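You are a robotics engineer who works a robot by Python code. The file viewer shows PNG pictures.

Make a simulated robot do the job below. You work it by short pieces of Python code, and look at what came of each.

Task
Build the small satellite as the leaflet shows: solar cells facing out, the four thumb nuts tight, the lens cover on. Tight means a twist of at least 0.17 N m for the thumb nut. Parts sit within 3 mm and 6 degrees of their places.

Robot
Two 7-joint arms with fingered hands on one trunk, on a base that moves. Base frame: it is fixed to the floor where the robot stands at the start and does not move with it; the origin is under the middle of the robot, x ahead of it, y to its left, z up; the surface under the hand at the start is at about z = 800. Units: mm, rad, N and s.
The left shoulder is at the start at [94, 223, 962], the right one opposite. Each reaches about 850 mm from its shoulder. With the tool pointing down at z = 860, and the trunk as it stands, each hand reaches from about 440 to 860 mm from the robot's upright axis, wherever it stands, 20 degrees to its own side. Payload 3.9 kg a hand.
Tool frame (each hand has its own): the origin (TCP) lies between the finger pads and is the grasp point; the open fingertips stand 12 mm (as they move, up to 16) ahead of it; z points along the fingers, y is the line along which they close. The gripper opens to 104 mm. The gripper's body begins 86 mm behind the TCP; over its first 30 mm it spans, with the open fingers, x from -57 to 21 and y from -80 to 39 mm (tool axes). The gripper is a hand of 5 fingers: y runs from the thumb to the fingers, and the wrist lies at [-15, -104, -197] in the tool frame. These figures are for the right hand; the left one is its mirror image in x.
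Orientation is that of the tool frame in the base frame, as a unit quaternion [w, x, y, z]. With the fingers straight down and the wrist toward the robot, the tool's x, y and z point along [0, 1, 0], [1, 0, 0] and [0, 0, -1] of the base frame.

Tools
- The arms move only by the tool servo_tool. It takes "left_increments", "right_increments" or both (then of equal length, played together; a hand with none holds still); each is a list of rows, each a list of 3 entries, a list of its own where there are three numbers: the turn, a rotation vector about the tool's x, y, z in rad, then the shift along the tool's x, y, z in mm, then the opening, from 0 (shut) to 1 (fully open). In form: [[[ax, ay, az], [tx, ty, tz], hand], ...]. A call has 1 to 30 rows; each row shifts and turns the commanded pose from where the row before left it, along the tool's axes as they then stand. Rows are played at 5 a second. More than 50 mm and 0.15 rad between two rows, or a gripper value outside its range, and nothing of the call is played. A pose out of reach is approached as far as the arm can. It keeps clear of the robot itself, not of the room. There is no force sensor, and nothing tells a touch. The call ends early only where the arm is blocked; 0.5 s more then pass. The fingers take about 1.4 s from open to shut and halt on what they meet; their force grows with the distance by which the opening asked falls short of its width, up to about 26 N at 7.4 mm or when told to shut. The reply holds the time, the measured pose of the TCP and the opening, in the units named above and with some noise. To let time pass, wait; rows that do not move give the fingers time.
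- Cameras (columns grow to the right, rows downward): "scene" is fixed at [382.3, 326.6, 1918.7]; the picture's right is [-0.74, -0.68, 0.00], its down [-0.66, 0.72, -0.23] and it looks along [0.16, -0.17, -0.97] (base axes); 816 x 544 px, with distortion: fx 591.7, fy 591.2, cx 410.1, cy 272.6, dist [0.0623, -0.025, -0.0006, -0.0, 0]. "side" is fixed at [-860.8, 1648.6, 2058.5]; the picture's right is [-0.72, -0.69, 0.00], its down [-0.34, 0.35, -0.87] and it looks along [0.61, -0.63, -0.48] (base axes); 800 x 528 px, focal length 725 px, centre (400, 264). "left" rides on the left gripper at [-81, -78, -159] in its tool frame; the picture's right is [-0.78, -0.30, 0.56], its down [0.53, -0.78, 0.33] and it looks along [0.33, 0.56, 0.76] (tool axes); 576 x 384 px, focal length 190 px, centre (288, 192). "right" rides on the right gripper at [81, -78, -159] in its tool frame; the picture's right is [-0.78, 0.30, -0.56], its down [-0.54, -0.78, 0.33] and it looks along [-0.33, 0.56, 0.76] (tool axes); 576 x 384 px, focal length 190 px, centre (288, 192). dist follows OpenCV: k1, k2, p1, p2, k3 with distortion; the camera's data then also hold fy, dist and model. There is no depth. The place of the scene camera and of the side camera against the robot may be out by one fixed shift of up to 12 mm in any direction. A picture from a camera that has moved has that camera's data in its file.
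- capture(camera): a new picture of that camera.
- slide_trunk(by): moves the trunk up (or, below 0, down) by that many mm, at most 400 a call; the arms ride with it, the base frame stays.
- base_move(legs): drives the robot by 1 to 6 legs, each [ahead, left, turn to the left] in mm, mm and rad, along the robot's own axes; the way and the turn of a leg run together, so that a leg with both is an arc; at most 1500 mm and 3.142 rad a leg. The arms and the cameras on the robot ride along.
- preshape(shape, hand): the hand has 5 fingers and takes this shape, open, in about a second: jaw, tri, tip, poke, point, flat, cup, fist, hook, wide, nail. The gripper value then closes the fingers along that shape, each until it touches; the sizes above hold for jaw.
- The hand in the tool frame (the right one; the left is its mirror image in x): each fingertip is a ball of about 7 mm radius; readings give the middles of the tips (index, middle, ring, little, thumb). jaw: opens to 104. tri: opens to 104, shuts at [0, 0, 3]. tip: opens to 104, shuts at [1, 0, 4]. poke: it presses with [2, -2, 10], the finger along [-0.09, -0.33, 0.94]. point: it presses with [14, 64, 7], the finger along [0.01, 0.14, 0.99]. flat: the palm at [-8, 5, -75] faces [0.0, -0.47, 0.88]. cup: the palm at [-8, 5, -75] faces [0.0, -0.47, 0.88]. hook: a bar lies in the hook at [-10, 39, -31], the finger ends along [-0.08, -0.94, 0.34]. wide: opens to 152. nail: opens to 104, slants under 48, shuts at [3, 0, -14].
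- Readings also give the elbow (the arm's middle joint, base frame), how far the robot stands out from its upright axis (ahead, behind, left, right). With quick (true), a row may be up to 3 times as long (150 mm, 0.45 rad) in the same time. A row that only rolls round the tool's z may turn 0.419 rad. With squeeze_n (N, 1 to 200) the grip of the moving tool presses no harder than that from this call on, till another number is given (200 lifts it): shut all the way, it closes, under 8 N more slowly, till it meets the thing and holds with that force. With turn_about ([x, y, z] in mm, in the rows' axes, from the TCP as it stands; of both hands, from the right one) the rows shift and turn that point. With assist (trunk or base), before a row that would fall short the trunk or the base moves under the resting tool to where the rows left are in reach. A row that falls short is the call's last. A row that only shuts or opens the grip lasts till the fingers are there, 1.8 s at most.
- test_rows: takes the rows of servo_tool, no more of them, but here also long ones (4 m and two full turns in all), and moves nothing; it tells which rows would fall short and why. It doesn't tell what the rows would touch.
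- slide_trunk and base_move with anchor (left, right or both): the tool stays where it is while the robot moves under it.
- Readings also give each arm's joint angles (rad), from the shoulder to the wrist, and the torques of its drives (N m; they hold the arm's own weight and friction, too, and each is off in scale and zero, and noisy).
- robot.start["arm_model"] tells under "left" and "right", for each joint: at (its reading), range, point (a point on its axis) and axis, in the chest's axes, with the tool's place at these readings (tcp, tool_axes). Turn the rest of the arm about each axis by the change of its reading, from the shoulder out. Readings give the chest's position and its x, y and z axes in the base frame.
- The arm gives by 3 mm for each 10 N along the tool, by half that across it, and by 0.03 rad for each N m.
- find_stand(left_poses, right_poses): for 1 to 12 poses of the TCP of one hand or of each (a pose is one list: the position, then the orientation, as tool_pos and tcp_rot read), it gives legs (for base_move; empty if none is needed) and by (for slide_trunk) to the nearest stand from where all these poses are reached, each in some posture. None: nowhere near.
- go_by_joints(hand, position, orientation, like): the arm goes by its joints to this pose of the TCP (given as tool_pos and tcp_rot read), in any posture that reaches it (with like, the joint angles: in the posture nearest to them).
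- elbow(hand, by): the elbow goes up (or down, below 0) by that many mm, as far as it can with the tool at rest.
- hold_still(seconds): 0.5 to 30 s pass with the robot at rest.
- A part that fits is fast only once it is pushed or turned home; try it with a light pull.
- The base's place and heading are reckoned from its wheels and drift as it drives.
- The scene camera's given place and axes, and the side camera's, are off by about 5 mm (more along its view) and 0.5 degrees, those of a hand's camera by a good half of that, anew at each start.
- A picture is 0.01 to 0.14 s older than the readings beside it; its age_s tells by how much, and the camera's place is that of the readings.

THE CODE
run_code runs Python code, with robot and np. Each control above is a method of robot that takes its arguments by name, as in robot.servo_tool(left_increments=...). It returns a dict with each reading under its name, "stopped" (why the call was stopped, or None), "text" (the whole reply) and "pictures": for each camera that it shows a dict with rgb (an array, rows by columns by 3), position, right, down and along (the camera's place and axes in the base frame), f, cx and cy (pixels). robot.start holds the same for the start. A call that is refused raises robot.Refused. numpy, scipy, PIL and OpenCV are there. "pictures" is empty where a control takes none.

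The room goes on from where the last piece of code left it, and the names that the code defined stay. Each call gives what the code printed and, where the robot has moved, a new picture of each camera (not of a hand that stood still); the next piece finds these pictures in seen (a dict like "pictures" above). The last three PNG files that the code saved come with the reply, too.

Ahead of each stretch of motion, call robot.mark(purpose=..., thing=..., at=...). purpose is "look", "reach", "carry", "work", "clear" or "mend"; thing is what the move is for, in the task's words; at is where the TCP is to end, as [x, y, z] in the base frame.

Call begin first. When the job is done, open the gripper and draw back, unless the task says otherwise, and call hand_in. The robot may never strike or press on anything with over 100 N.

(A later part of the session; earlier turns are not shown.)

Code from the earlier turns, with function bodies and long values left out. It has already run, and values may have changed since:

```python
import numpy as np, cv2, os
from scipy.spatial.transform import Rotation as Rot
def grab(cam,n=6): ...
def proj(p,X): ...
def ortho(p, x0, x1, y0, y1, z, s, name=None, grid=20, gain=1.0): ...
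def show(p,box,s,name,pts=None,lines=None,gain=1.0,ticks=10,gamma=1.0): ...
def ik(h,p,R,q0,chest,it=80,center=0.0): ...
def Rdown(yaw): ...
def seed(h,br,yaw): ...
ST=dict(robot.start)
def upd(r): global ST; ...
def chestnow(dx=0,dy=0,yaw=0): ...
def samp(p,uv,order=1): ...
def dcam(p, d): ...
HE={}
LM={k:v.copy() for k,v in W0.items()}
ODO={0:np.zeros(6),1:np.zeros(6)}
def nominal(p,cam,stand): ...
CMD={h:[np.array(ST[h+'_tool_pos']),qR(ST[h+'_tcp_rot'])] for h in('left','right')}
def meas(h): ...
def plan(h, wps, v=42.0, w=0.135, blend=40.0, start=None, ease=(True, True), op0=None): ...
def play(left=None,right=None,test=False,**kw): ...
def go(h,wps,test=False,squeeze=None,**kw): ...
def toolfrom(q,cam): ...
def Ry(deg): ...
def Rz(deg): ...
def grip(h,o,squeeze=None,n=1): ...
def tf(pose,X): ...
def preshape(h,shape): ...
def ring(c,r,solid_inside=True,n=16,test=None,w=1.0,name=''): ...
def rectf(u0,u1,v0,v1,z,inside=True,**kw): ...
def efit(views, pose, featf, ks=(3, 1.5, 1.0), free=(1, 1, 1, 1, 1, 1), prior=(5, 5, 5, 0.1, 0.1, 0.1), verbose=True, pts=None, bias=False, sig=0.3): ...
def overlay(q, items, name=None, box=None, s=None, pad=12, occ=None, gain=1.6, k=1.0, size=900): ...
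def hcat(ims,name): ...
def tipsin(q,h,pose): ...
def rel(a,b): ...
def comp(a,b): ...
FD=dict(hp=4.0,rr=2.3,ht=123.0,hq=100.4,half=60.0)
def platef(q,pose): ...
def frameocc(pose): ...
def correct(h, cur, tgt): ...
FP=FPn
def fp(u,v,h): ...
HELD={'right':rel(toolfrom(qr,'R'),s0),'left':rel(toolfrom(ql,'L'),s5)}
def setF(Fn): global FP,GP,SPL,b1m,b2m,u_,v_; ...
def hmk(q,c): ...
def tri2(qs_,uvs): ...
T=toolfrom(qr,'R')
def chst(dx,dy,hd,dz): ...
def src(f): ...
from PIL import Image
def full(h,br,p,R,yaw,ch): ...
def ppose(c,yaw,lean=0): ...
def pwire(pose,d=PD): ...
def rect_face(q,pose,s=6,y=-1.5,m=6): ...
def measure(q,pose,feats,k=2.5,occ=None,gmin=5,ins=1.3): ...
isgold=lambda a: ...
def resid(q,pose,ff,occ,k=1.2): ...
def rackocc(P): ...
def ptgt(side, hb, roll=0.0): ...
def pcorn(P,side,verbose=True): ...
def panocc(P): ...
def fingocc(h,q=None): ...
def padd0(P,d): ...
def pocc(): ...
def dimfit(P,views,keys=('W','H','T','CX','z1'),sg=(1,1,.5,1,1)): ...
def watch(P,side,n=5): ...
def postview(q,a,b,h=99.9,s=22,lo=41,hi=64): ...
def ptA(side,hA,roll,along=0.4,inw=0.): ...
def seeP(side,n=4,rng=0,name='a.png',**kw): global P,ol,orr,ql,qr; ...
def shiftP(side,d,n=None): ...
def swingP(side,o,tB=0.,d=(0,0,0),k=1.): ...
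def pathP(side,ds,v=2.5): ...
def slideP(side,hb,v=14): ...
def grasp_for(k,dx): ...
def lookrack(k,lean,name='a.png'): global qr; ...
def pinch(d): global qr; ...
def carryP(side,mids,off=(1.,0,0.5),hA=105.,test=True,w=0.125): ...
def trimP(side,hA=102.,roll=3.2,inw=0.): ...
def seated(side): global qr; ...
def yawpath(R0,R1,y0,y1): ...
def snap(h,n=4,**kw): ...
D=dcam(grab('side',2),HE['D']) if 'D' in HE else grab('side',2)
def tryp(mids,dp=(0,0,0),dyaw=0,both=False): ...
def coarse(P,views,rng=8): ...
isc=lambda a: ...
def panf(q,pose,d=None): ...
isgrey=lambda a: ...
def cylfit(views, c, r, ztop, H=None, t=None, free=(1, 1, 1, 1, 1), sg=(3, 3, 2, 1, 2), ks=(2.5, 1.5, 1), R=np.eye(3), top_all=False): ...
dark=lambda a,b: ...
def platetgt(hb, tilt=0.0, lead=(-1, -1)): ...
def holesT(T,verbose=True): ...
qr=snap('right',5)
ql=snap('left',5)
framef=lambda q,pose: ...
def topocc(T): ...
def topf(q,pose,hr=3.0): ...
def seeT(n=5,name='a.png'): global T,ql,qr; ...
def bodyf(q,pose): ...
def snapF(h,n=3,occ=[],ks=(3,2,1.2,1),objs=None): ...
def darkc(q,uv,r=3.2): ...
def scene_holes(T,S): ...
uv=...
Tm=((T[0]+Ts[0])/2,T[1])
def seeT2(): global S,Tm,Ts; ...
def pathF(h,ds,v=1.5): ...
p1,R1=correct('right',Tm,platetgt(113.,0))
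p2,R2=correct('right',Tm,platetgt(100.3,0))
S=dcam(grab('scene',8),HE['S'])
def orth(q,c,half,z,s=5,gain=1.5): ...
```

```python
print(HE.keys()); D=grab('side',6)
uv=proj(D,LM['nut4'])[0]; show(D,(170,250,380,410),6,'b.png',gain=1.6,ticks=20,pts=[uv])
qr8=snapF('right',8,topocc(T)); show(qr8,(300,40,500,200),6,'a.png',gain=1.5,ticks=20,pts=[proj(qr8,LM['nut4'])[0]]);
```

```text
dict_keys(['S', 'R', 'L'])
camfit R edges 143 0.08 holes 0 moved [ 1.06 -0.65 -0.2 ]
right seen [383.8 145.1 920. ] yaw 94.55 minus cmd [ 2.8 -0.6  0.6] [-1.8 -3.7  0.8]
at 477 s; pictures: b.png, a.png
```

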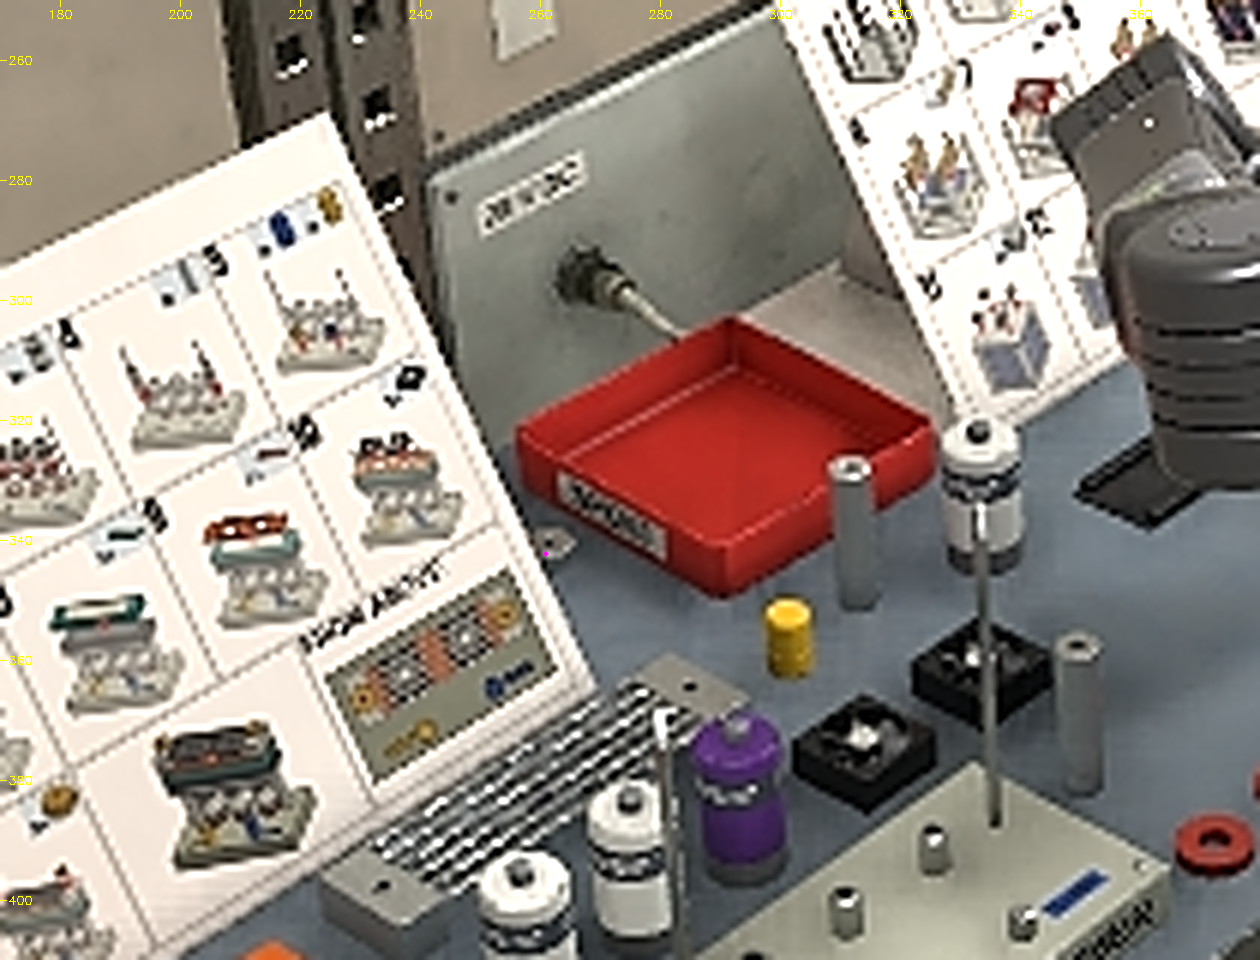

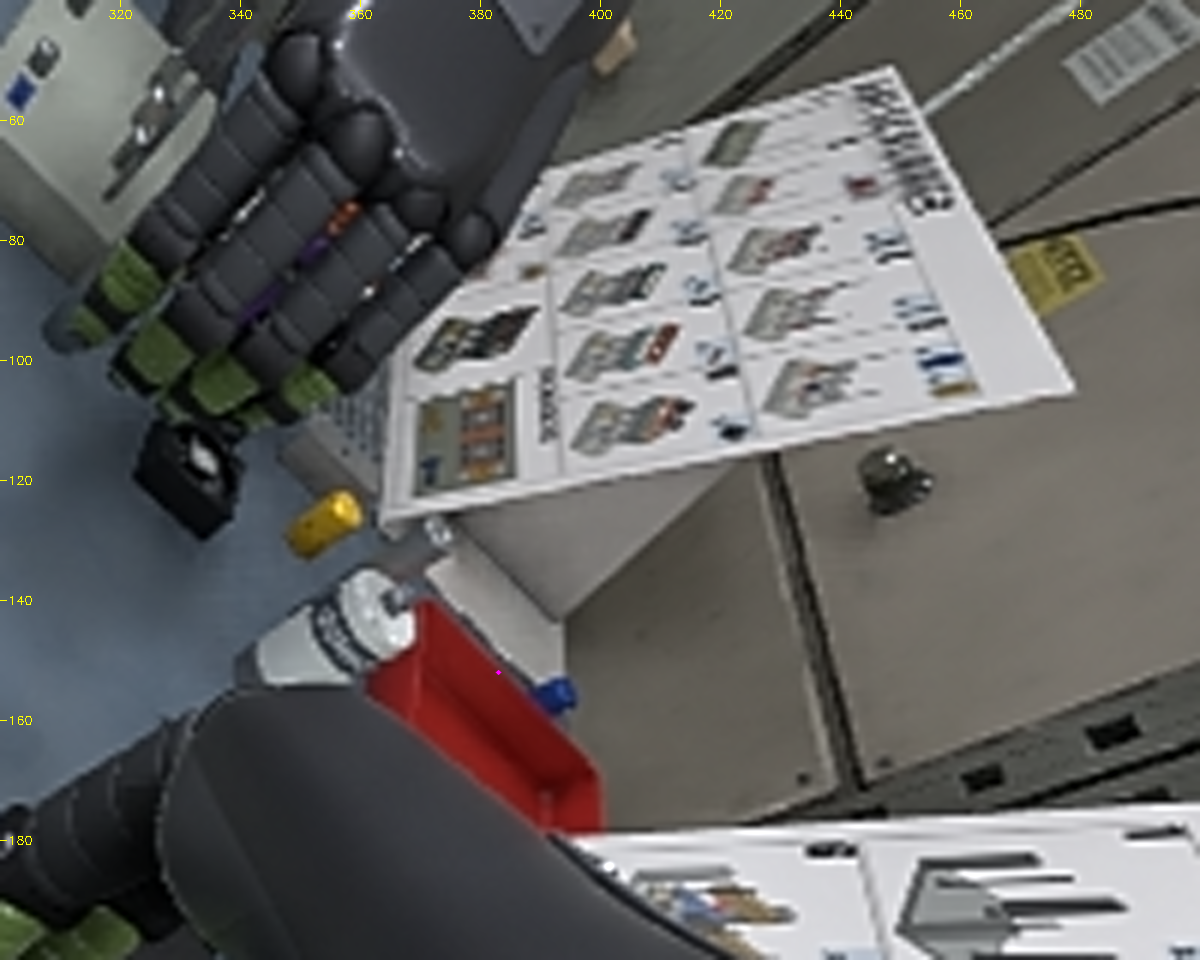

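```python
def px(x0,y0,s,X,Y): return np.array([x0+X/s,y0+Y/s])
dS=px(170,250,6,548,543)-proj(D,LM['nut4'])[0]; print('side offset',dS)
sd=lambda X,Y:px(170,250,6,X,Y)-dS; rc=lambda X,Y:px(300,40,6,X,Y)
def so(x,y,z=813.): return proj(S,np.array([[x,y,z]]))[0]
print('leaflet top right',tri2([D,qr8],[sd(328,113),rc(1074,391)]).round())
print('leaflet bottom right',tri2([D,qr8,S],[sd(598,692),rc(380,520),so(561,709)]).round())
print('tray near-left rim',tri2([D,S],[sd(722,545),so(578,626)]).round(),'far-left',tri2([D,S],[sd(518,432),so(738,636)]).round())
print('grey standoff top',tri2([D,S],[sd(851,467),so(541,591)]).round(),'yellow top',tri2([D,S],[sd(788,610),so(518,637)]).round(),'white can top',tri2([D,S],[sd(980,430),so(524,517)]).round())
print('blue top',tri2([qr8,S],[rc(565,692),so(713,690)]).round())
for yaw in(-10,0,10,20,30):
    print(yaw,[[full('left','B',np.array([664,663,z]),Rdown(yaw)@Ry(r),yaw,chestnow()) for z in(814,900)] for r in(0,12,20)])
print((Rdown(0)@Ry(12))@[15,-104,-197])
```

```text
side offset [ 0.3891218  -1.82620707]
leaflet top right [ 712.  724. 1062.]
leaflet bottom right [563. 711. 802.]
tray near-left rim [575. 621. 834.] far-left [731. 630. 833.]
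grey standoff top [531. 575. 879.] yellow top [515. 631. 832.] white can top [516. 506. 874.]
blue top [710. 686. 824.]
-10 [[(0.37, 4), (0.65, 4)], [(0.73, 4), (0.9, 4)], [(0.87, 4), (1.02, 4)]]
0 [[(0.58, 4), (0.78, 4)], [(0.79, 4), (0.95, 4)], [(0.88, 4), (1.03, 4)]]
10 [[(0.7, 4), (0.87, 4)], [(0.81, 4), (0.97, 4)], [(0.86, 4), (1.01, 6)]]
20 [[(0.77, 4), (0.93, 4)], [(0.8, 4), (0.96, 4)], [(0.8, 4), (0.91, 6)]]
30 [[(0.8, 4), (0.95, 4)], [(0.75, 4), (0.9, 6)], [(0.7, 4), (0.82, 6)]]
[-104.          -26.28638908  195.81375271]
at 477 s; pictures: none, as the robot has not moved
```

```python
ch=chestnow()
print('nut1',[(y,full('right','B',np.array([324,20,815.]),Rdown(y),y,ch),full('right','B',np.array([324,20,950.]),Rdown(y),y,ch)) for y in(20,30,40,50)])
print('left at NL',[(y,full('left','B',fp(-34,34,138),Rdown(y)@Ry(16),y,ch)) for y in(-30,-50,-70,-90)])
def Rhold(tilt,az=0.):
    # left hand from the left: fingers along -v, thumb on the near face; tilt>0 points the fingers down
    R=np.array([[0,0,-1.],[1,0,0],[0,-1,0]]).T; return FP[1]@Rz(az)@R@Ry(tilt)
for t in(0,15,30,45,60):
    R=Rhold(t); print(t,R[:,2].round(2),'wrist',(fp(0,52,70)+R@[15,-104,-197]).round(),'cam',(fp(0,52,70)+R@[-81,-78,-159]).round())
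    best=[]
    for q0 in(np.array(ST['left_joint angles']),seed('left','B',0),seed('left','B',-90),seed('left','A',0)):
        q,e,mg,_=ik('left',fp(0,52,70),R,q0,ch,it=80,center=0.3); best.append((round(float(mg),2),q.round(1).tolist()) if e<2 else None)
    print('   ',best)
```

```text
nut1 [(20, (0.04, 4), (-1, 0)), (30, (0.06, 4), (-1, 0)), (40, (0.09, 4), (-1, 0)), (50, (0.12, 4), (-1, 0))]
left at NL [(-30, (0.09, 4)), (-50, (0.04, 4)), (-70, (0.05, 4)), (-90, (0.13, 4))]
0 [ 0.11 -0.99  0.  ] wrist [256. 381. 855.] cam [286. 347. 951.]
    [(0.54, [-0.3, 0.2, -0.2, 2.0, 1.8, -0.6, -0.0]), (0.54, [-0.1, 0.8, -0.7, 2.0, 0.5, 0.2, 1.6]), (0.54, [0.0, 0.8, -0.8, 2.0, 0.8, 0.3, 1.3]), (0.54, [0.2, 0.9, -1.1, 2.0, -2.0, -0.4, -2.2])]
15 [ 0.11 -0.96 -0.26] wrist [256. 379. 906.] cam [288. 320. 989.]
    [(0.38, [0.5, 1.0, -1.4, 2.1, 2.0, 0.4, 0.1]), (0.38, [-0.1, 0.8, -0.6, 2.1, 0.4, -0.2, 1.5]), (0.38, [-0.1, 0.8, -0.6, 2.1, 0.4, -0.2, 1.5]), (0.38, [-0.2, 0.7, -0.5, 2.1, -2.2, 0.3, -2.2])]
30 [ 0.09 -0.86 -0.5 ] wrist [258. 363. 955.] cam [ 292.  285. 1019.]
    [(0.24, [1.0, 1.0, -1.9, 2.3, 2.6, 0.7, -0.3]), (0.24, [0.0, 0.8, -0.7, 2.3, 0.2, -0.5, 1.6]), (0.24, [-0.0, 0.8, -0.7, 2.3, 0.3, -0.5, 1.6]), (0.24, [-0.2, 0.5, -0.3, 2.3, -2.5, 0.7, -2.2])]
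45 [ 0.08 -0.7  -0.71] wrist [261. 335. 999.] cam [ 297.  243. 1040.]
    [(0.15, [0.2, 0.8, -0.9, 2.4, 0.2, -0.9, 1.6]), (0.15, [0.3, 0.8, -0.9, 2.4, 0.2, -0.9, 1.6]), (0.15, [0.2, 0.8, -0.8, 2.4, 0.2, -0.9, 1.6]), (0.07, [-0.1, 0.5, -0.4, 2.4, -2.8, 1.0, -2.1])]
60 [ 0.05 -0.5  -0.87] wrist [ 265.  296. 1033.] cam [ 302.  198. 1048.]
    [(0.11, [0.3, 0.6, -0.9, 2.4, 0.2, -1.3, 1.4]), (0.11, [0.5, 0.7, -1.1, 2.4, 0.2, -1.3, 1.6]), (0.11, [0.5, 0.7, -1.1, 2.4, 0.2, -1.3, 1.6]), None]
at 477 s; pictures: none, as the robot has not moved
```

```python
def m_(h,p,R,y,ch): return full(h,'B',np.array(p,float),R,y,ch)[0]
for st in[(0,0,0,0),(0,0,0,60),(0,0,0,90),(-30,0,0,0),(-50,0,0,0),(-30,0,0,50)]:
    ch=chst(*st); print(st)
    print('  nut1 y30',[m_('right',(324,20,z),Rdown(30),30,ch) for z in(815,880,950)],'y60 high',m_('right',(330,50,950),Rdown(60),60,ch),'nut2/3 y140',[m_('right',(x,y,z),Rdown(140),140,ch) for x,y in((334,-20),(323,-63)) for z in(815,950)])
    for u,v in((-34,-34),(-34,34),(34,-34),(34,34)): print('  rod',u,v,[m_('right',fp(u,v,125),Rdown(y),y,ch) for y in(10,40,70,100,130,160,190,215)])
    print('  left nut4',m_('left',(664,663,814),Rdown(-10)@Ry(16),-10,ch),'NL',[m_('left',fp(-34,34,145),Rdown(y)@Ry(16),y,ch) for y in(-30,-60,-90)],'FL',[m_('left',fp(34,34,145),Rdown(y)@Ry(16),y,ch) for y in(-30,-60,-90)])
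```

```text
(0, 0, 0, 0)
  nut1 y30 [0.06, -1, -1] y60 high 0.01 nut2/3 y140 [0.62, 0.48, 0.59, 0.45]
  rod -34 -34 [0.07, 0.08, 0.21, 0.4, 0.6, 0.46, 0.31, 0.23]
  rod -34 34 [0.21, 0.18, 0.27, 0.46, 0.67, 0.49, 0.31, 0.21]
  rod 34 -34 [0.28, 0.31, 0.45, 0.66, 0.58, 0.37, 0.21, 0.13]
  rod 34 34 [0.4, 0.39, 0.51, 0.72, 0.62, 0.39, 0.2, 0.1]
  left nut4 0.81 NL [0.08, 0.03, 0.13] FL [0.25, 0.23, 0.35]
(0, 0, 0, 60)
  nut1 y30 [0.21, 0.05, -1] y60 high 0.06 nut2/3 y140 [0.67, 0.52, 0.66, 0.49]
  rod -34 -34 [0.14, 0.15, 0.27, 0.46, 0.66, 0.5, 0.35, 0.27]
  rod -34 34 [0.28, 0.24, 0.34, 0.52, 0.73, 0.52, 0.35, 0.25]
  rod 34 -34 [0.34, 0.37, 0.51, 0.72, 0.62, 0.41, 0.25, 0.18]
  rod 34 34 [0.45, 0.45, 0.57, 0.77, 0.66, 0.43, 0.24, 0.15]
  left nut4 0.59 NL [0.14, 0.09, 0.18] FL [0.3, 0.28, 0.4]
(0, 0, 0, 90)
  nut1 y30 [0.3, 0.12, -1] y60 high 0.11 nut2/3 y140 [0.69, 0.56, 0.69, 0.52]
  rod -34 -34 [0.19, 0.2, 0.32, 0.5, 0.7, 0.52, 0.37, 0.29]
  rod -34 34 [0.3, 0.29, 0.38, 0.56, 0.75, 0.54, 0.36, 0.26]
  rod 34 -34 [0.39, 0.41, 0.55, 0.76, 0.64, 0.43, 0.27, 0.2]
  rod 34 34 [0.45, 0.49, 0.61, 0.81, 0.67, 0.44, 0.26, 0.16]
  left nut4 0.39 NL [0.19, 0.14, 0.23] FL [0.34, 0.32, 0.44]
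(-30, 0, 0, 0)
  nut1 y30 [0.14, 0.02, -1] y60 high 0.11 nut2/3 y140 [0.59, 0.47, 0.58, 0.44]
  rod -34 -34 [0.15, 0.17, 0.31, 0.51, 0.63, 0.42, 0.27, 0.19]
  rod -34 34 [0.28, 0.26, 0.37, 0.56, 0.66, 0.45, 0.27, 0.17]
  rod 34 -34 [0.38, 0.41, 0.56, 0.79, 0.54, 0.32, 0.16, 0.09]
  rod 34 34 [0.49, 0.49, 0.62, 0.82, 0.58, 0.34, 0.14, 0.05]
  left nut4 0.52 NL [0.16, 0.12, 0.23] FL [0.34, 0.33, 0.46]
(-50, 0, 0, 0)
  nut1 y30 [0.19, 0.08, 0.01] y60 high 0.18 nut2/3 y140 [0.57, 0.45, 0.55, 0.42]
  rod -34 -34 [0.21, 0.24, 0.38, 0.59, 0.6, 0.39, 0.24, 0.16]
  rod -34 34 [0.34, 0.32, 0.44, 0.64, 0.64, 0.42, 0.23, 0.14]
  rod 34 -34 [0.44, 0.48, 0.64, 0.76, 0.51, 0.28, 0.12, 0.06]
  rod 34 34 [0.55, 0.56, 0.7, 0.79, 0.55, 0.3, 0.1, 0.02]
  left nut4 -1 NL [0.21, 0.19, 0.3] FL [0.4, 0.4, 0.54]
(-30, 0, 0, 50)
  nut1 y30 [0.26, 0.1, -1] y60 high 0.15 nut2/3 y140 [0.63, 0.52, 0.62, 0.5]
  rod -34 -34 [0.21, 0.22, 0.36, 0.56, 0.66, 0.46, 0.3, 0.23]
  rod -34 34 [0.33, 0.31, 0.42, 0.61, 0.69, 0.48, 0.3, 0.2]
  rod 34 -34 [0.42, 0.46, 0.61, 0.83, 0.58, 0.36, 0.2, 0.13]
  rod 34 34 [0.5, 0.53, 0.66, 0.81, 0.61, 0.37, 0.18, 0.09]
  left nut4 -1 NL [0.2, 0.17, 0.27] FL [0.38, 0.37, 0.5]
at 477 s; pictures: none, as the robot has not moved
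```

```python
TPOSE=(np.array([386.1,145.5,905.9]),Rz(6.7))
p0,R0=CMD['right']
robot.mark(purpose='clear',thing='top plate',at=[float(x) for x in p0+[0,0,70]])
play(right=[(p0+[0,0,1.5],R0,0.37),(p0+[0,0,2.5],R0,0.37)],squeeze_n=200)
m0={h:meas(h)[0].copy() for h in CMD}; c0=np.array(ST['chest position'])
upd(robot.slide_trunk(by=70)); print(ST['stopped'],ST['chest position'],np.array(ST['chest position'])-c0,ST['chest axes'],ST['trunk travel left (down, up)'])
for h in CMD:
    d=meas(h)[0]-m0[h]; print(h,d.round(1),np.degrees(Rot.from_matrix(meas(h)[1]@CMD[h][1].T).as_rotvec()).round(2))
robot.mark(purpose='reach',thing='thumb nut',at=[664.,663.,815.])
preshape('left','tip')
for h in CMD: print(h,meas(h)[0].round(1),CMD[h][0].round(1))
```

```text
t 477.4 right pos [383.3 145.4 921.2] yaw 94.8 err [ 2.3 -0.3 -0.6] rot [ 6. -5.  5.] grip 23.5 q [ 1.82  0.56 -2.07  2.02  1.86 -0.51 -0.44]
None [11.8, 149.8, 1255.9] [-7.5 -0.1 68.8] [[1.0, 0.0025, -0.0037], [-0.0025, 1.0, -0.0011], [0.0037, 0.0011, 1.0]] [-368.0, 23.0]
left [ 0.7 -1.6 69.7] [-0.11 -0.11 -0.11]
right [-0.8 -1.1 69. ] [ 0.22 -0.17  0.31]
tip 100.2 [[-0.7, 54.2, 3.2], [9.1, -2.9, -45.0], [25.6, -7.1, -51.8], [37.1, -9.6, -59.0], [-0.3, -58.8, 2.0]]
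left [344.8 422.6 982.4] [345. 425. 915.]
right [383.2 144.8 991.3] [381.  145.7 921.8]
at 480 s; pictures: scene, right, left, side
```

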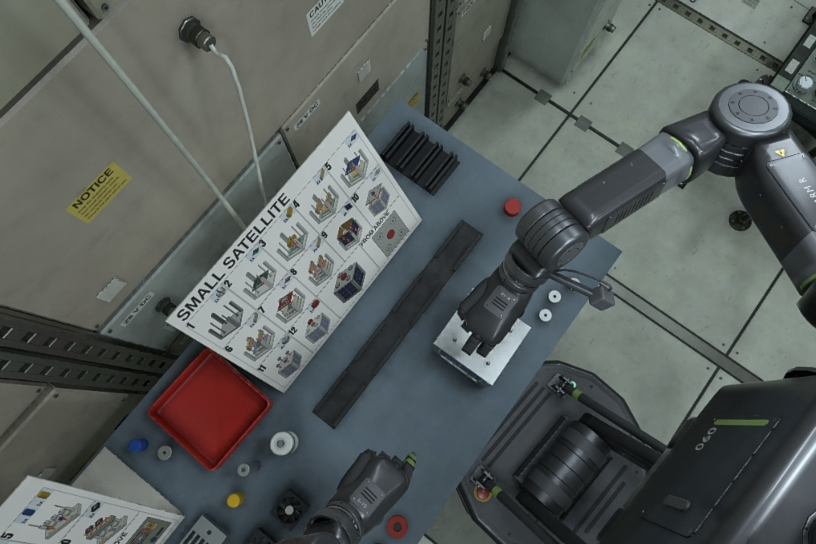

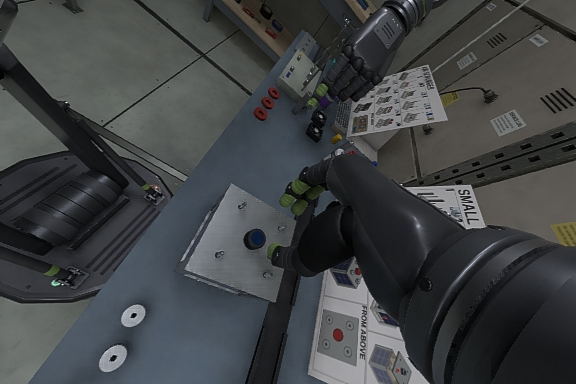

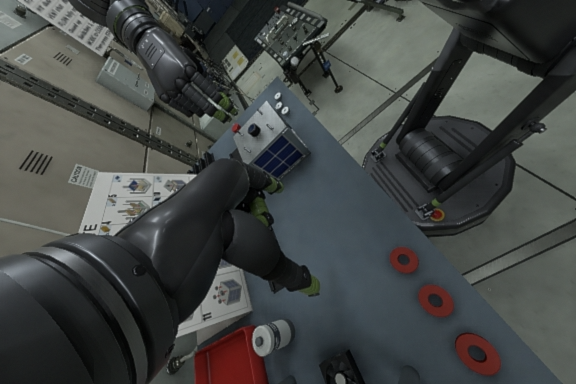

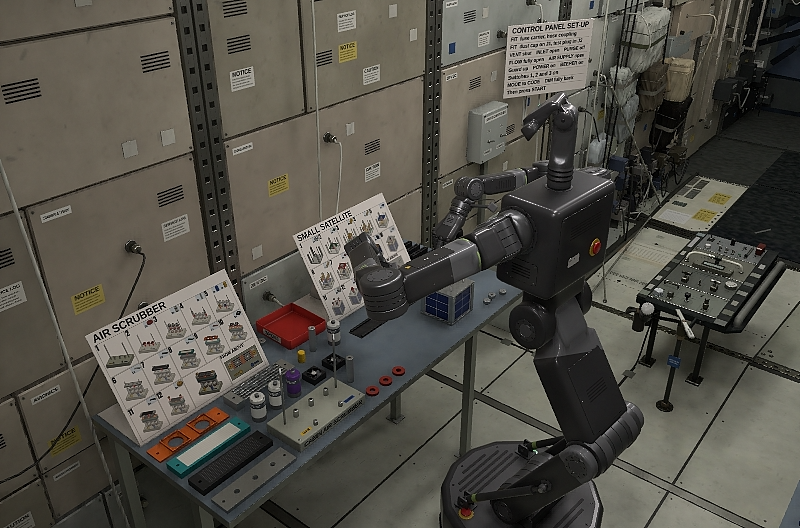

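```python
for h in CMD: CMD[h][0]=CMD[h][0]+[0,0,70.]
TREL=rel(FP,TPOSE)
def tfF(F,R):
    o=[]
    for f in F:
        g=dict(f); g['P']=tf(R,f['P']); g['T']=f['T']@R[1].T; g['N']=None if f['N'] is None else f['N']@R[1].T; o.append(g)
    return o
def lidf(q,pose):
    c=(q['position']-pose[0])@pose[1]; F=rectf(-60,60,-60,60,0,step=2.5,m=3,test=lambda a,b:a.sum()>b.sum()*1.08)
    for f in F: f['name']='lid'+f['name']
    return F
framef=lambda q,pose:platef(q,pose)+bodyf(q,pose)+tfF(lidf(q,comp(pose,TREL)),TREL)
def solids(): return [('box',FP,np.array([-56,-56,0.5]),np.array([56,56,101.])),('box',FP,np.array([-59.3,-59.3,101]),np.array([59.3,59.3,105.3])),('cap',fp(0,0,112),fp(0,0,114),14)]+[('cap',n-[0,0,6],n-[0,0,7],13.5) for n in NUTS.values()]
NUTS={}
ql=snapF('left',6); qr=snapF('right',6); S=dcam(grab('scene',6),HE['S'])
hand=fingocc('right',qr)+[('cap',np.array([383,150,1050.]),np.array([400,30,1200.]),55)]
vs=[(ql,hmk(ql,'L')+frameocc(FP)+solids()+hand),(qr,hmk(qr,'R')+frameocc(FP)+solids()),(S,frameocc(FP)+solids()+hand)]
Tn=efit(vs,TPOSE,lidf,ks=(1.5,1,1),bias=True); print(Tn[0][2]-FP[0][2])
Fn=efit(vs,FP,lambda q,p:platef(q,p)+bodyf(q,p),ks=(1.5,1,1),free=(1,1,0,0,0,1))
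for q,o_ in vs: resid(q,FP,framef,o_)
ims=[]
for q in(qr,ql):
    row=[]
    for a,b in((-34,-34),(-34,34),(34,-34),(34,34)):
        uv=proj(q,fp(a,b,115))[0]; an=np.linspace(0,6.29,25); C=np.c_[np.cos(an),np.sin(an),0*an]
        L=[proj(q,tf(Tn,C*3+[a,b,0])),(proj(q,tf(FP,C*2.3+[a,b,FD['ht']])),(255,0,255))]
        x0,y0=int(uv[0]-10),int(uv[1]-10); row.append(show(q,(x0,y0,x0+20,y0+20),18,None,gain=1.5,ticks=0,lines=L))
    ims.append(np.hstack(row))
Image.fromarray(np.vstack(ims)).save('a.png')
```

```text
camfit L edges 285 0.1 holes 3 moved [ 1.64 -1.07  0.87]
left seen [346.6 423.4 983.1] yaw -90.37 minus cmd [ 1.6 -1.6 -1.9] [-0.4  2.4 -6.4]
camfit R edges 286 0.12 holes 2 moved [ 2.51 -0.09  2.03]
right seen [384.3 145.4 992.7] yaw 94.32 minus cmd [ 3.3 -0.3  0.8] [ 1.3  2.5 -3.1]
p [385.92 145.45 905.98] yaw 6.72 pitch 0.07 roll -0.14 n,med [(162, 0.05), (150, 0.08), (99, 0.11)] sd [0.05 0.04 0.08] [0.1  0.11 0.05] ('bias', array([-0.03, -0.01, -0.06]))
106.16552452993142
p [386.33 145.74 799.81] yaw 6.49 pitch 0.00 roll 0.00 n,med [(96, 0.12), (108, 0.1), (83, 0.15)] sd [0.06 0.06 0.  ] [0.  0.  0.1] 
{'near0': (40, -0.16), 'left3': (34, 0.11), 'foot4': (22, 0.14), 'vert6': (30, -0.27), 'lidnear7': (46, 0.03), 'lidfar8': (31, -0.11), 'lidright9': (46, 0.05), 'lidleft10': (39, 0.02)}
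{'near0': (43, -0.16), 'right2': (43, -0.42), 'vert4': (27, -0.22), 'vert5': (23, -0.19), 'lidnear6': (46, 0.06), 'lidfar7': (24, -0.04), 'lidright8': (46, 0.0), 'lidleft9': (35, -0.06)}
{'left3': (43, -0.0), 'vert4': (10, 0.17), 'vert5': (30, 0.05), 'lidnear6': (19, 0.22), 'lidfar7': (33, -0.25), 'lidleft9': (46, -0.1)}
at 480 s; pictures: a.png
```

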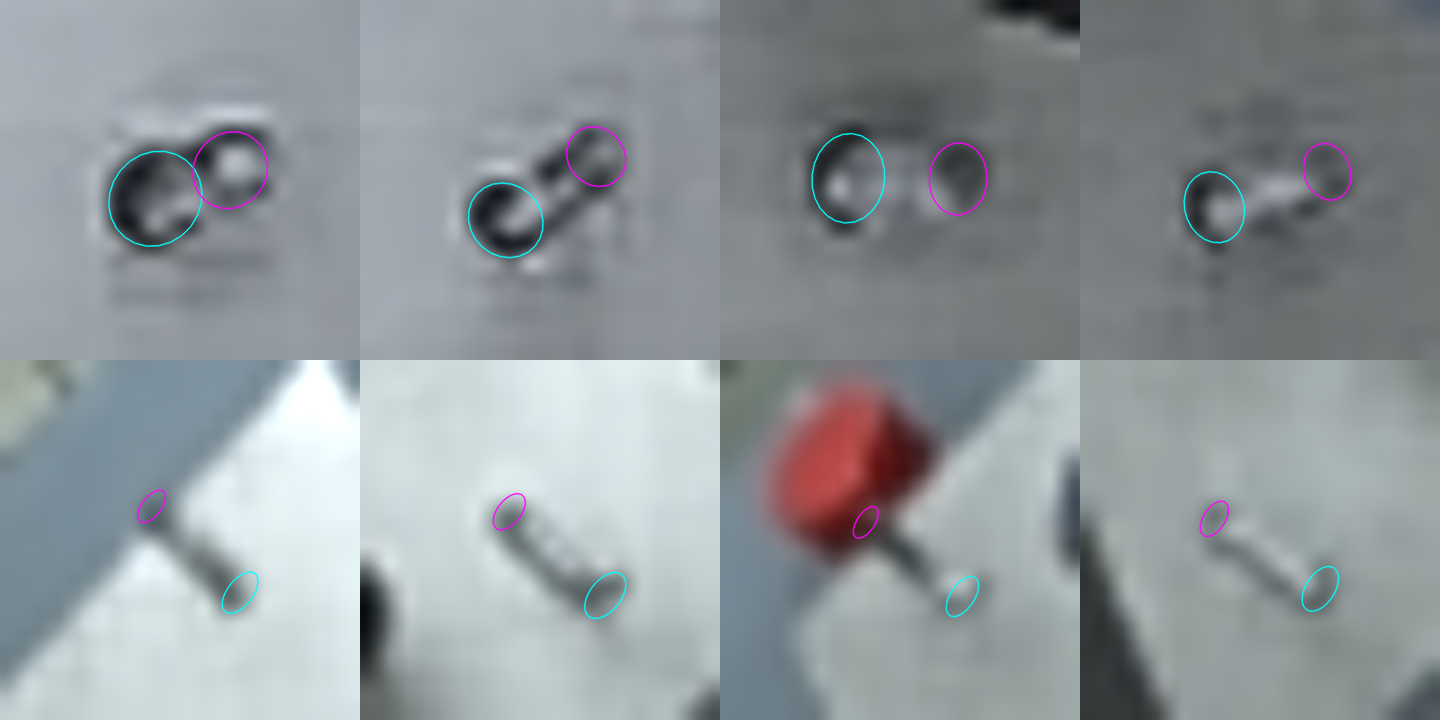

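```python
FD['half']=59.6
setF((np.array([386.15,145.5,FP[0][2]]),Rz(6.35))); TREL=rel(FP,Tn)
RL4=Rdown(-10)@Ry(16); n4=LM['nut4']; gl=np.array([n4[0],n4[1],811.3])-RL4@[0,0,3.3]
tl=plan('left',[(np.array([590,600,945.]),Rdown(-22)@Ry(14),0.4),(gl+[-3,-6,85],RL4,0.36,36),(gl+[0,0,28],RL4,0.36,22)],blend=[45,25],w=0.14)
n1=LM['nut1']; gr=np.array([n1[0]-1.5,n1[1]-0.5,814.8])
tr=plan('right',[(np.array([342,14,965.]),Rdown(72),0.35,26),(gr+[0,-8,70],Rdown(38),0.35,22),(gr+[0,0,26],Rdown(30),0.35,14)],blend=[40,20],w=0.1)
x=play(left=tl,right=tr,test=True)
if 'every row is in reach' in x:
    robot.mark(purpose='reach',thing='thumb nuts',at=[float(v) for v in gl])
    play(left=tl,right=tr,squeeze_n=200); print(ST['left_fingertips'],ST['right_fingertips'])
    ql=nominal(grab('left',6),'L',max(ODO)); ql['st']=dict(ST); qr=snapF('right',5)
    c=[]
    for q,n in((ql,n4),(qr,n1)):
        uv=proj(q,n)[0]; c.append(show(q,(uv[0]-55,uv[1]-55,uv[0]+55,uv[1]+55),7,None,gain=1.6,ticks=20,pts=[uv]))
    hcat(c,'a.png')
```

```text
16 rows; every row is in reach
left fingertips at the last pose, as now bent (base frame): [[718.0, 652.0, 836.0], [660.0, 657.0, 886.0], [659.0, 672.0, 897.0], [659.0, 681.0, 907.0], [606.0, 671.0, 838.0]]
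right fingertips at the last pose, as now bent (base frame): [[343.0, 39.0, 835.0], [352.0, 24.0, 835.0], [331.0, -6.0, 895.0], [336.0, -17.0, 901.0], [300.0, 5.0, 836.0]]
t 484.4 left pos [662.7 661.7 840.1] yaw -10.1 err [-1.5 -0.3 -2.4] rot [ 0.  2. -1.] grip 36.2 q [ 1.01  0.72 -1.12  0.61  1.26 -0.58 -0.42]
t 484.4 right pos [323.3  20.3 840. ] yaw 30.2 err [ 0.7  1.1 -0.8] rot [-1.  3.  3.] grip 35.9 q [ 0.57  0.97 -1.41  2.31  0.17 -1.04  1.  ]
[[0.3, 26.2, 4.4], [9.2, -3.7, -46.4], [24.8, -7.3, -55.1], [36.0, -8.1, -62.1], [-0.8, -26.8, 3.1]] [[7.8, 26.3, 4.3], [-9.3, 24.9, 3.7], [-25.2, -6.8, -56.5], [-36.5, -7.7, -62.2], [-0.5, -27.0, 3.2]]
camfit R edges 313 0.11 holes 2 moved [ 1.19 -0.11  1.17]
right seen [323.5  19.6 842.1] yaw 30.18 minus cmd [1.  0.4 1.3] [-1.4  5.9  3.1]
at 484 s; pictures: scene, right, left, side, a.png
```

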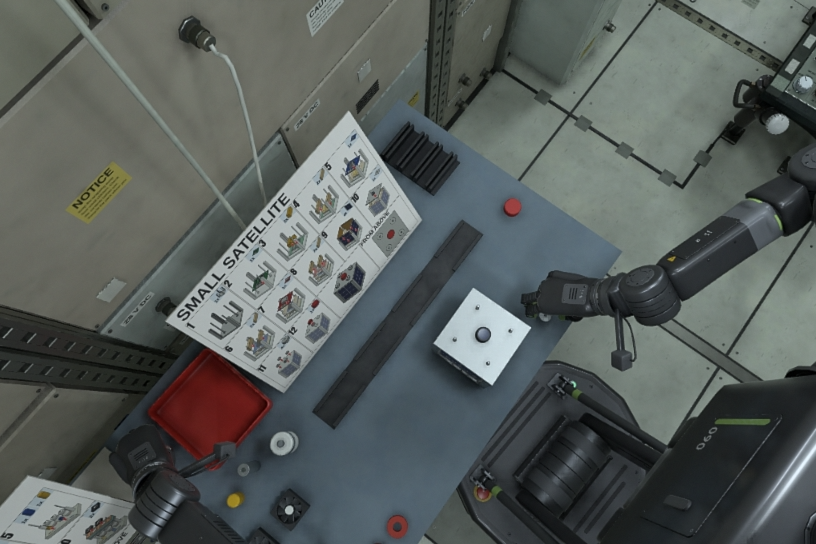

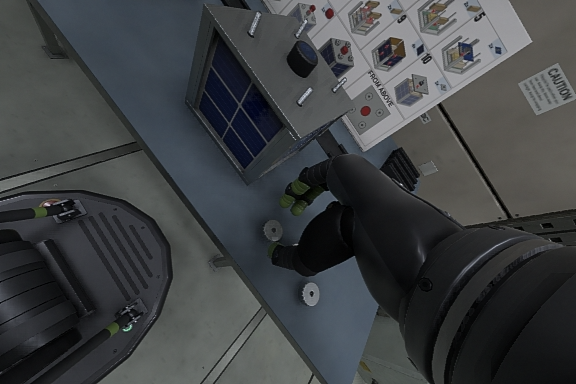

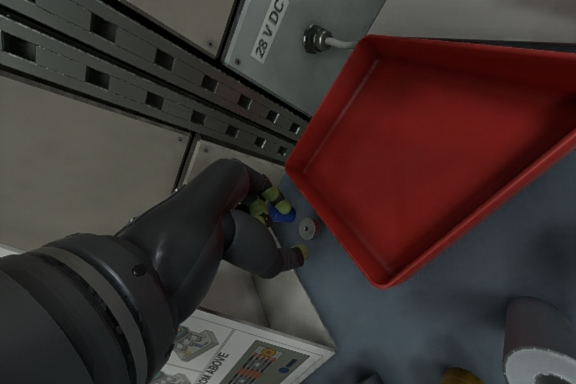

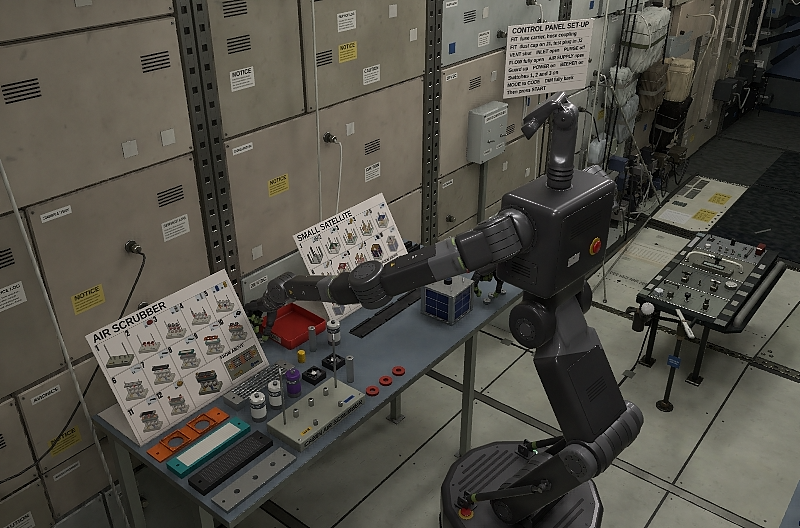

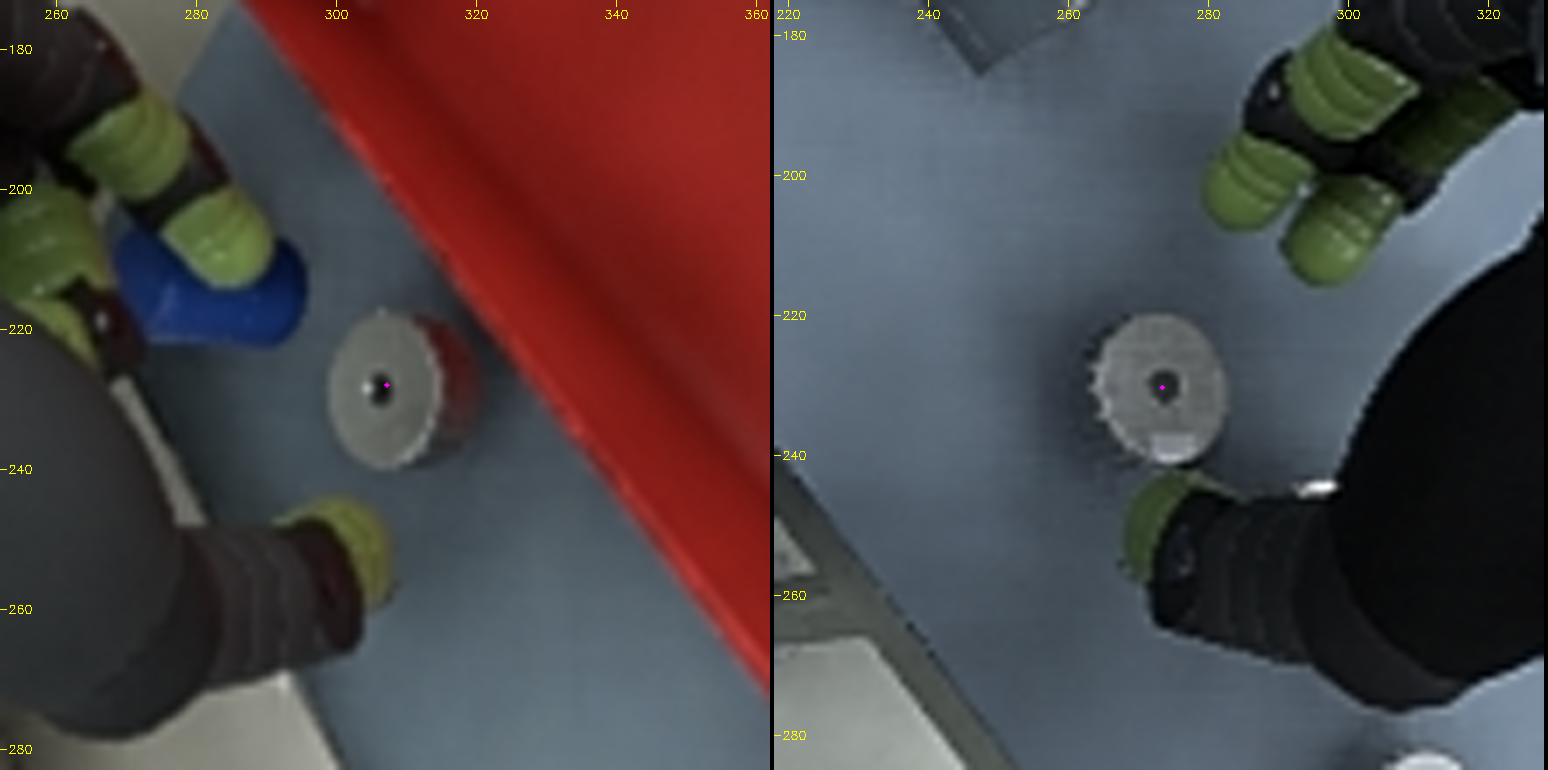

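```python
NR_=11.6
def nutf(q,pose):
    return [ring((0,0,0),NR_,True,36,name='rim'),ring((0,0,0),2.85,False,12,test=lambda a,b:a.sum()>b.sum()*1.25,name='hole',w=1.3)]
def fitnut(q,c,occ=[],free=(1,1,0,0,0,0),prior=(3,3,2,.05,.05,.05),ks=(2.5,1.5,1,1)):
    return efit([(q,occ)],(np.array(c,float),np.eye(3)),nutf,ks=ks,free=free,prior=prior)
N4=fitnut(ql,n4,hmk(ql,'L')); resid(ql,N4,nutf,hmk(ql,'L'))
N1=fitnut(qr,n1,hmk(qr,'R')); resid(qr,N1,nutf,hmk(qr,'R'))
print(tipsin(ql,'left',N4)[[0,4]],toolfrom(ql,'L')[0]); print(tipsin(qr,'right',N1)[[0,1,4]])
hcat([overlay(q,[(N,nutf(q,N))],None,size=500,pad=8) for q,N in((ql,N4),(qr,N1))],'a.png')
```

```text
p [664.01 663.55 813.54] yaw 0.00 pitch 0.00 roll 0.00 n,med [(44, 0.44)] sd [0.15 0.13 0.  ] [0. 0. 0.] 
{'rim0': (34, 0.47), 'hole1': (12, 0.37)}
p [324.5   19.73 813.54] yaw 0.00 pitch 0.00 roll 0.00 n,med [(42, 0.17)] sd [0.1  0.11 0.  ] [0. 0. 0.] 
{'rim0': (30, 0.17), 'hole1': (12, 0.17)}
[[ 26.7  -4.1  22.5]
 [-25.7   4.   23.5]] [664.70243048 662.6729396  840.21612655]
[[ 17.8  19.8  24.1]
 [ 25.2   4.3  24.7]
 [-24.1 -14.1  25.5]]
at 484 s; pictures: a.png
```

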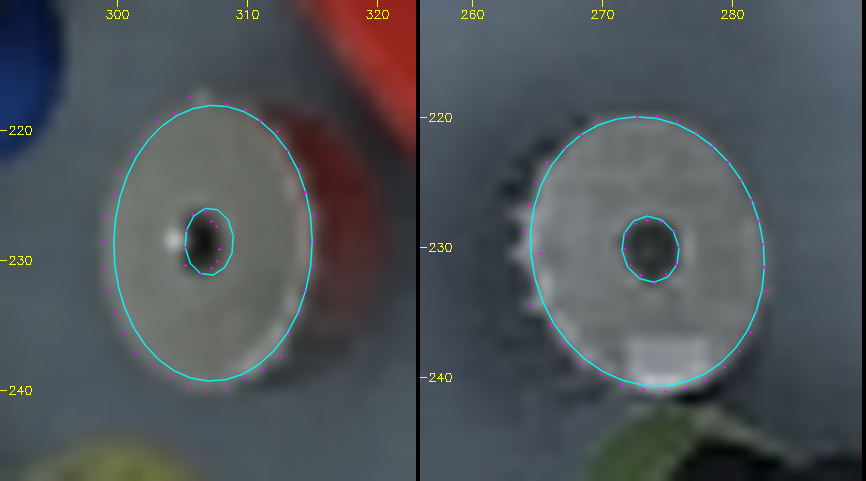

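```python
NR_=11.9
p0,R0=CMD['left']; g=p0+[-0.4,0.8,-25.6]
robot.mark(purpose='reach',thing='thumb nut',at=[float(v) for v in g])
go('left',[(g+[0,0,12],None,0.33,14),(g,None,0.33,8)],blend=5)
grip('left',0.0,squeeze=10)
ql=nominal(grab('left',6),'L',max(ODO)); ql['st']=dict(ST); N4=fitnut(ql,N4[0],hmk(ql,'L')); print(tipsin(ql,'left',N4)[[0,4]],toolfrom(ql,'L')[0])
overlay(ql,[(N4,nutf(ql,N4))],'a.png',size=700,pad=25);
```

```text
t 485.7 left pos [663.6 662.1 814.7] yaw -10.1 err [-0.2 -0.7 -2.2] rot [ 0.  2. -1.] grip 34.2 q [ 1.    0.64 -1.07  0.46  1.34 -0.53 -0.58]
t 487.3 left pos [664.1 662.6 815.5] yaw -10.1 err [ 0.3 -0.2 -1.4] rot [-1.  3. -1.] grip 19.2 q [ 1.    0.63 -1.06  0.44  1.35 -0.53 -0.6 ]
[[-0.1, 16.5, 4.1], [9.0, -3.3, -52.4], [25.3, -6.6, -60.4], [36.0, -7.7, -66.7], [-0.2, -17.3, 2.9]]
p [663.68 662.91 813.54] yaw 0.00 pitch 0.00 roll 0.00 n,med [(21, 0.39)] sd [0.17 0.18 0.  ] [0. 0. 0.] 
[[ 16.4  -1.8  -4.1]
 [-16.9   3.8  -2.8]] [663.70487272 663.03536351 813.4749429 ]
at 487 s; pictures: scene, left, side, a.png
```

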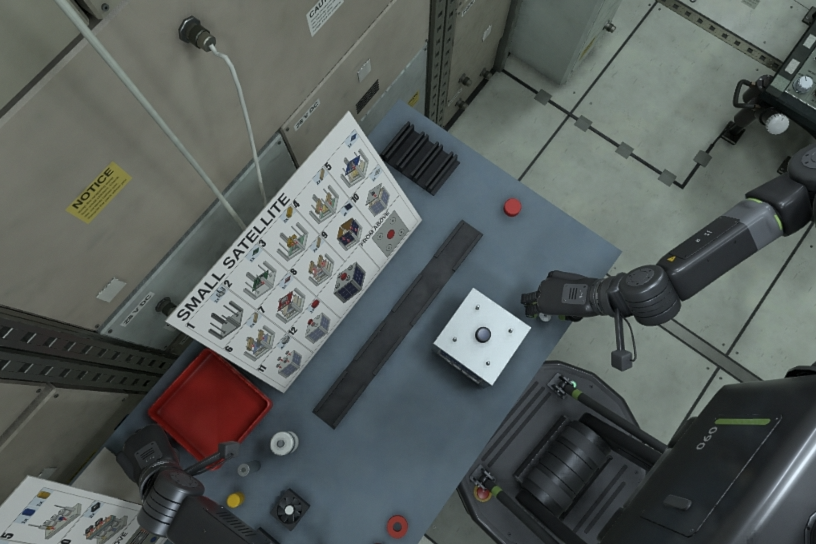

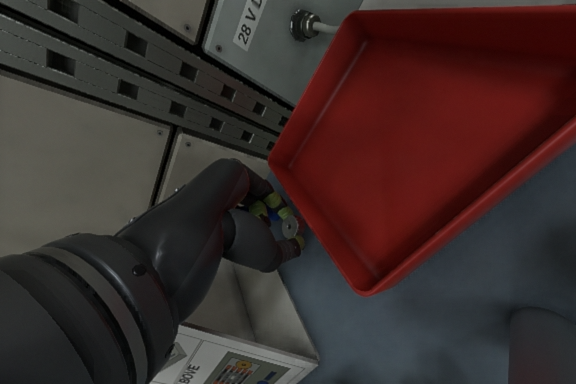

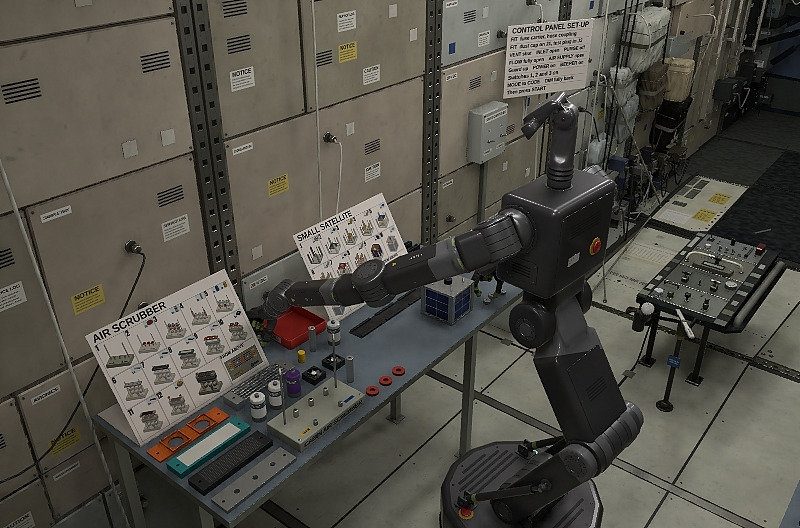

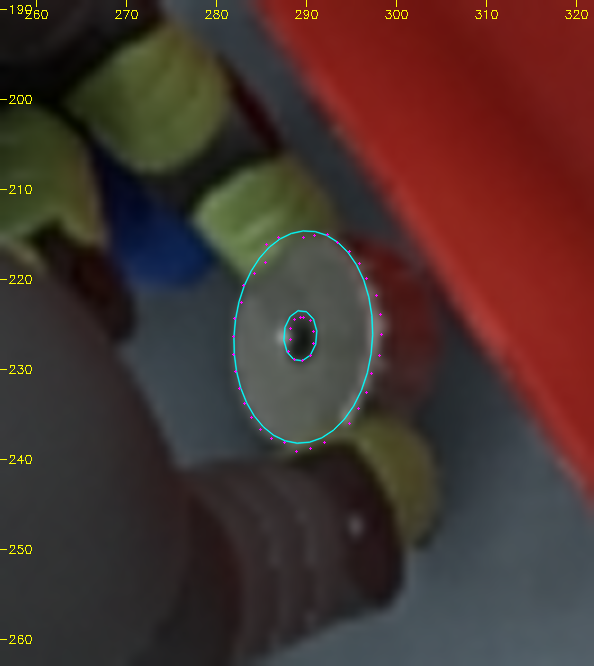

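```python
HELD['left']=rel(toolfrom(ql,'L'),N4)
p0,R0=CMD['left']
robot.mark(purpose='carry',thing='thumb nut',at=[float(v) for v in fp(-34,34,135)])
go('left',[(p0+[0,0,34],None,None,9)]); print(ST['left_fingertips'])
ql=nominal(grab('left',6),'L',max(ODO)); ql['st']=dict(ST); N0=comp(toolfrom(ql,'L'),HELD['left'])
N4=efit([(ql,[])],N0,nutf,ks=(2.5,1.5,1,1),free=(1,1,1,1,1,0),prior=(1.5,1.5,1.5,.15,.15,.05)); print(tipsin(ql,'left',N4)[[0,4]])
overlay(ql,[(N4,nutf(ql,N4))],'a.png',size=700,pad=25);
```

```text
t 488.8 left pos [663.2 661.  848.4] yaw -10.1 err [-0.6 -1.8 -2.5] rot [ 0.  2. -1.] grip 19.2 q [ 1.02  0.74 -1.1   0.65  1.23 -0.6  -0.4 ]
[[-0.1, 16.5, 4.1], [9.1, -2.4, -58.1], [25.0, -5.1, -65.5], [36.7, -4.9, -70.9], [-0.2, -17.3, 2.9]]
p [664.51 661.78 849.22] yaw -0.03 pitch 0.43 roll 4.42 n,med [(46, 0.19)] sd [0.65 0.71 0.85] [1.02 1.08 0.  ] 
[[ 17.   -1.7  -3.8]
 [-16.3   3.9  -3.3]]
at 489 s; pictures: scene, left, side, a.png
```

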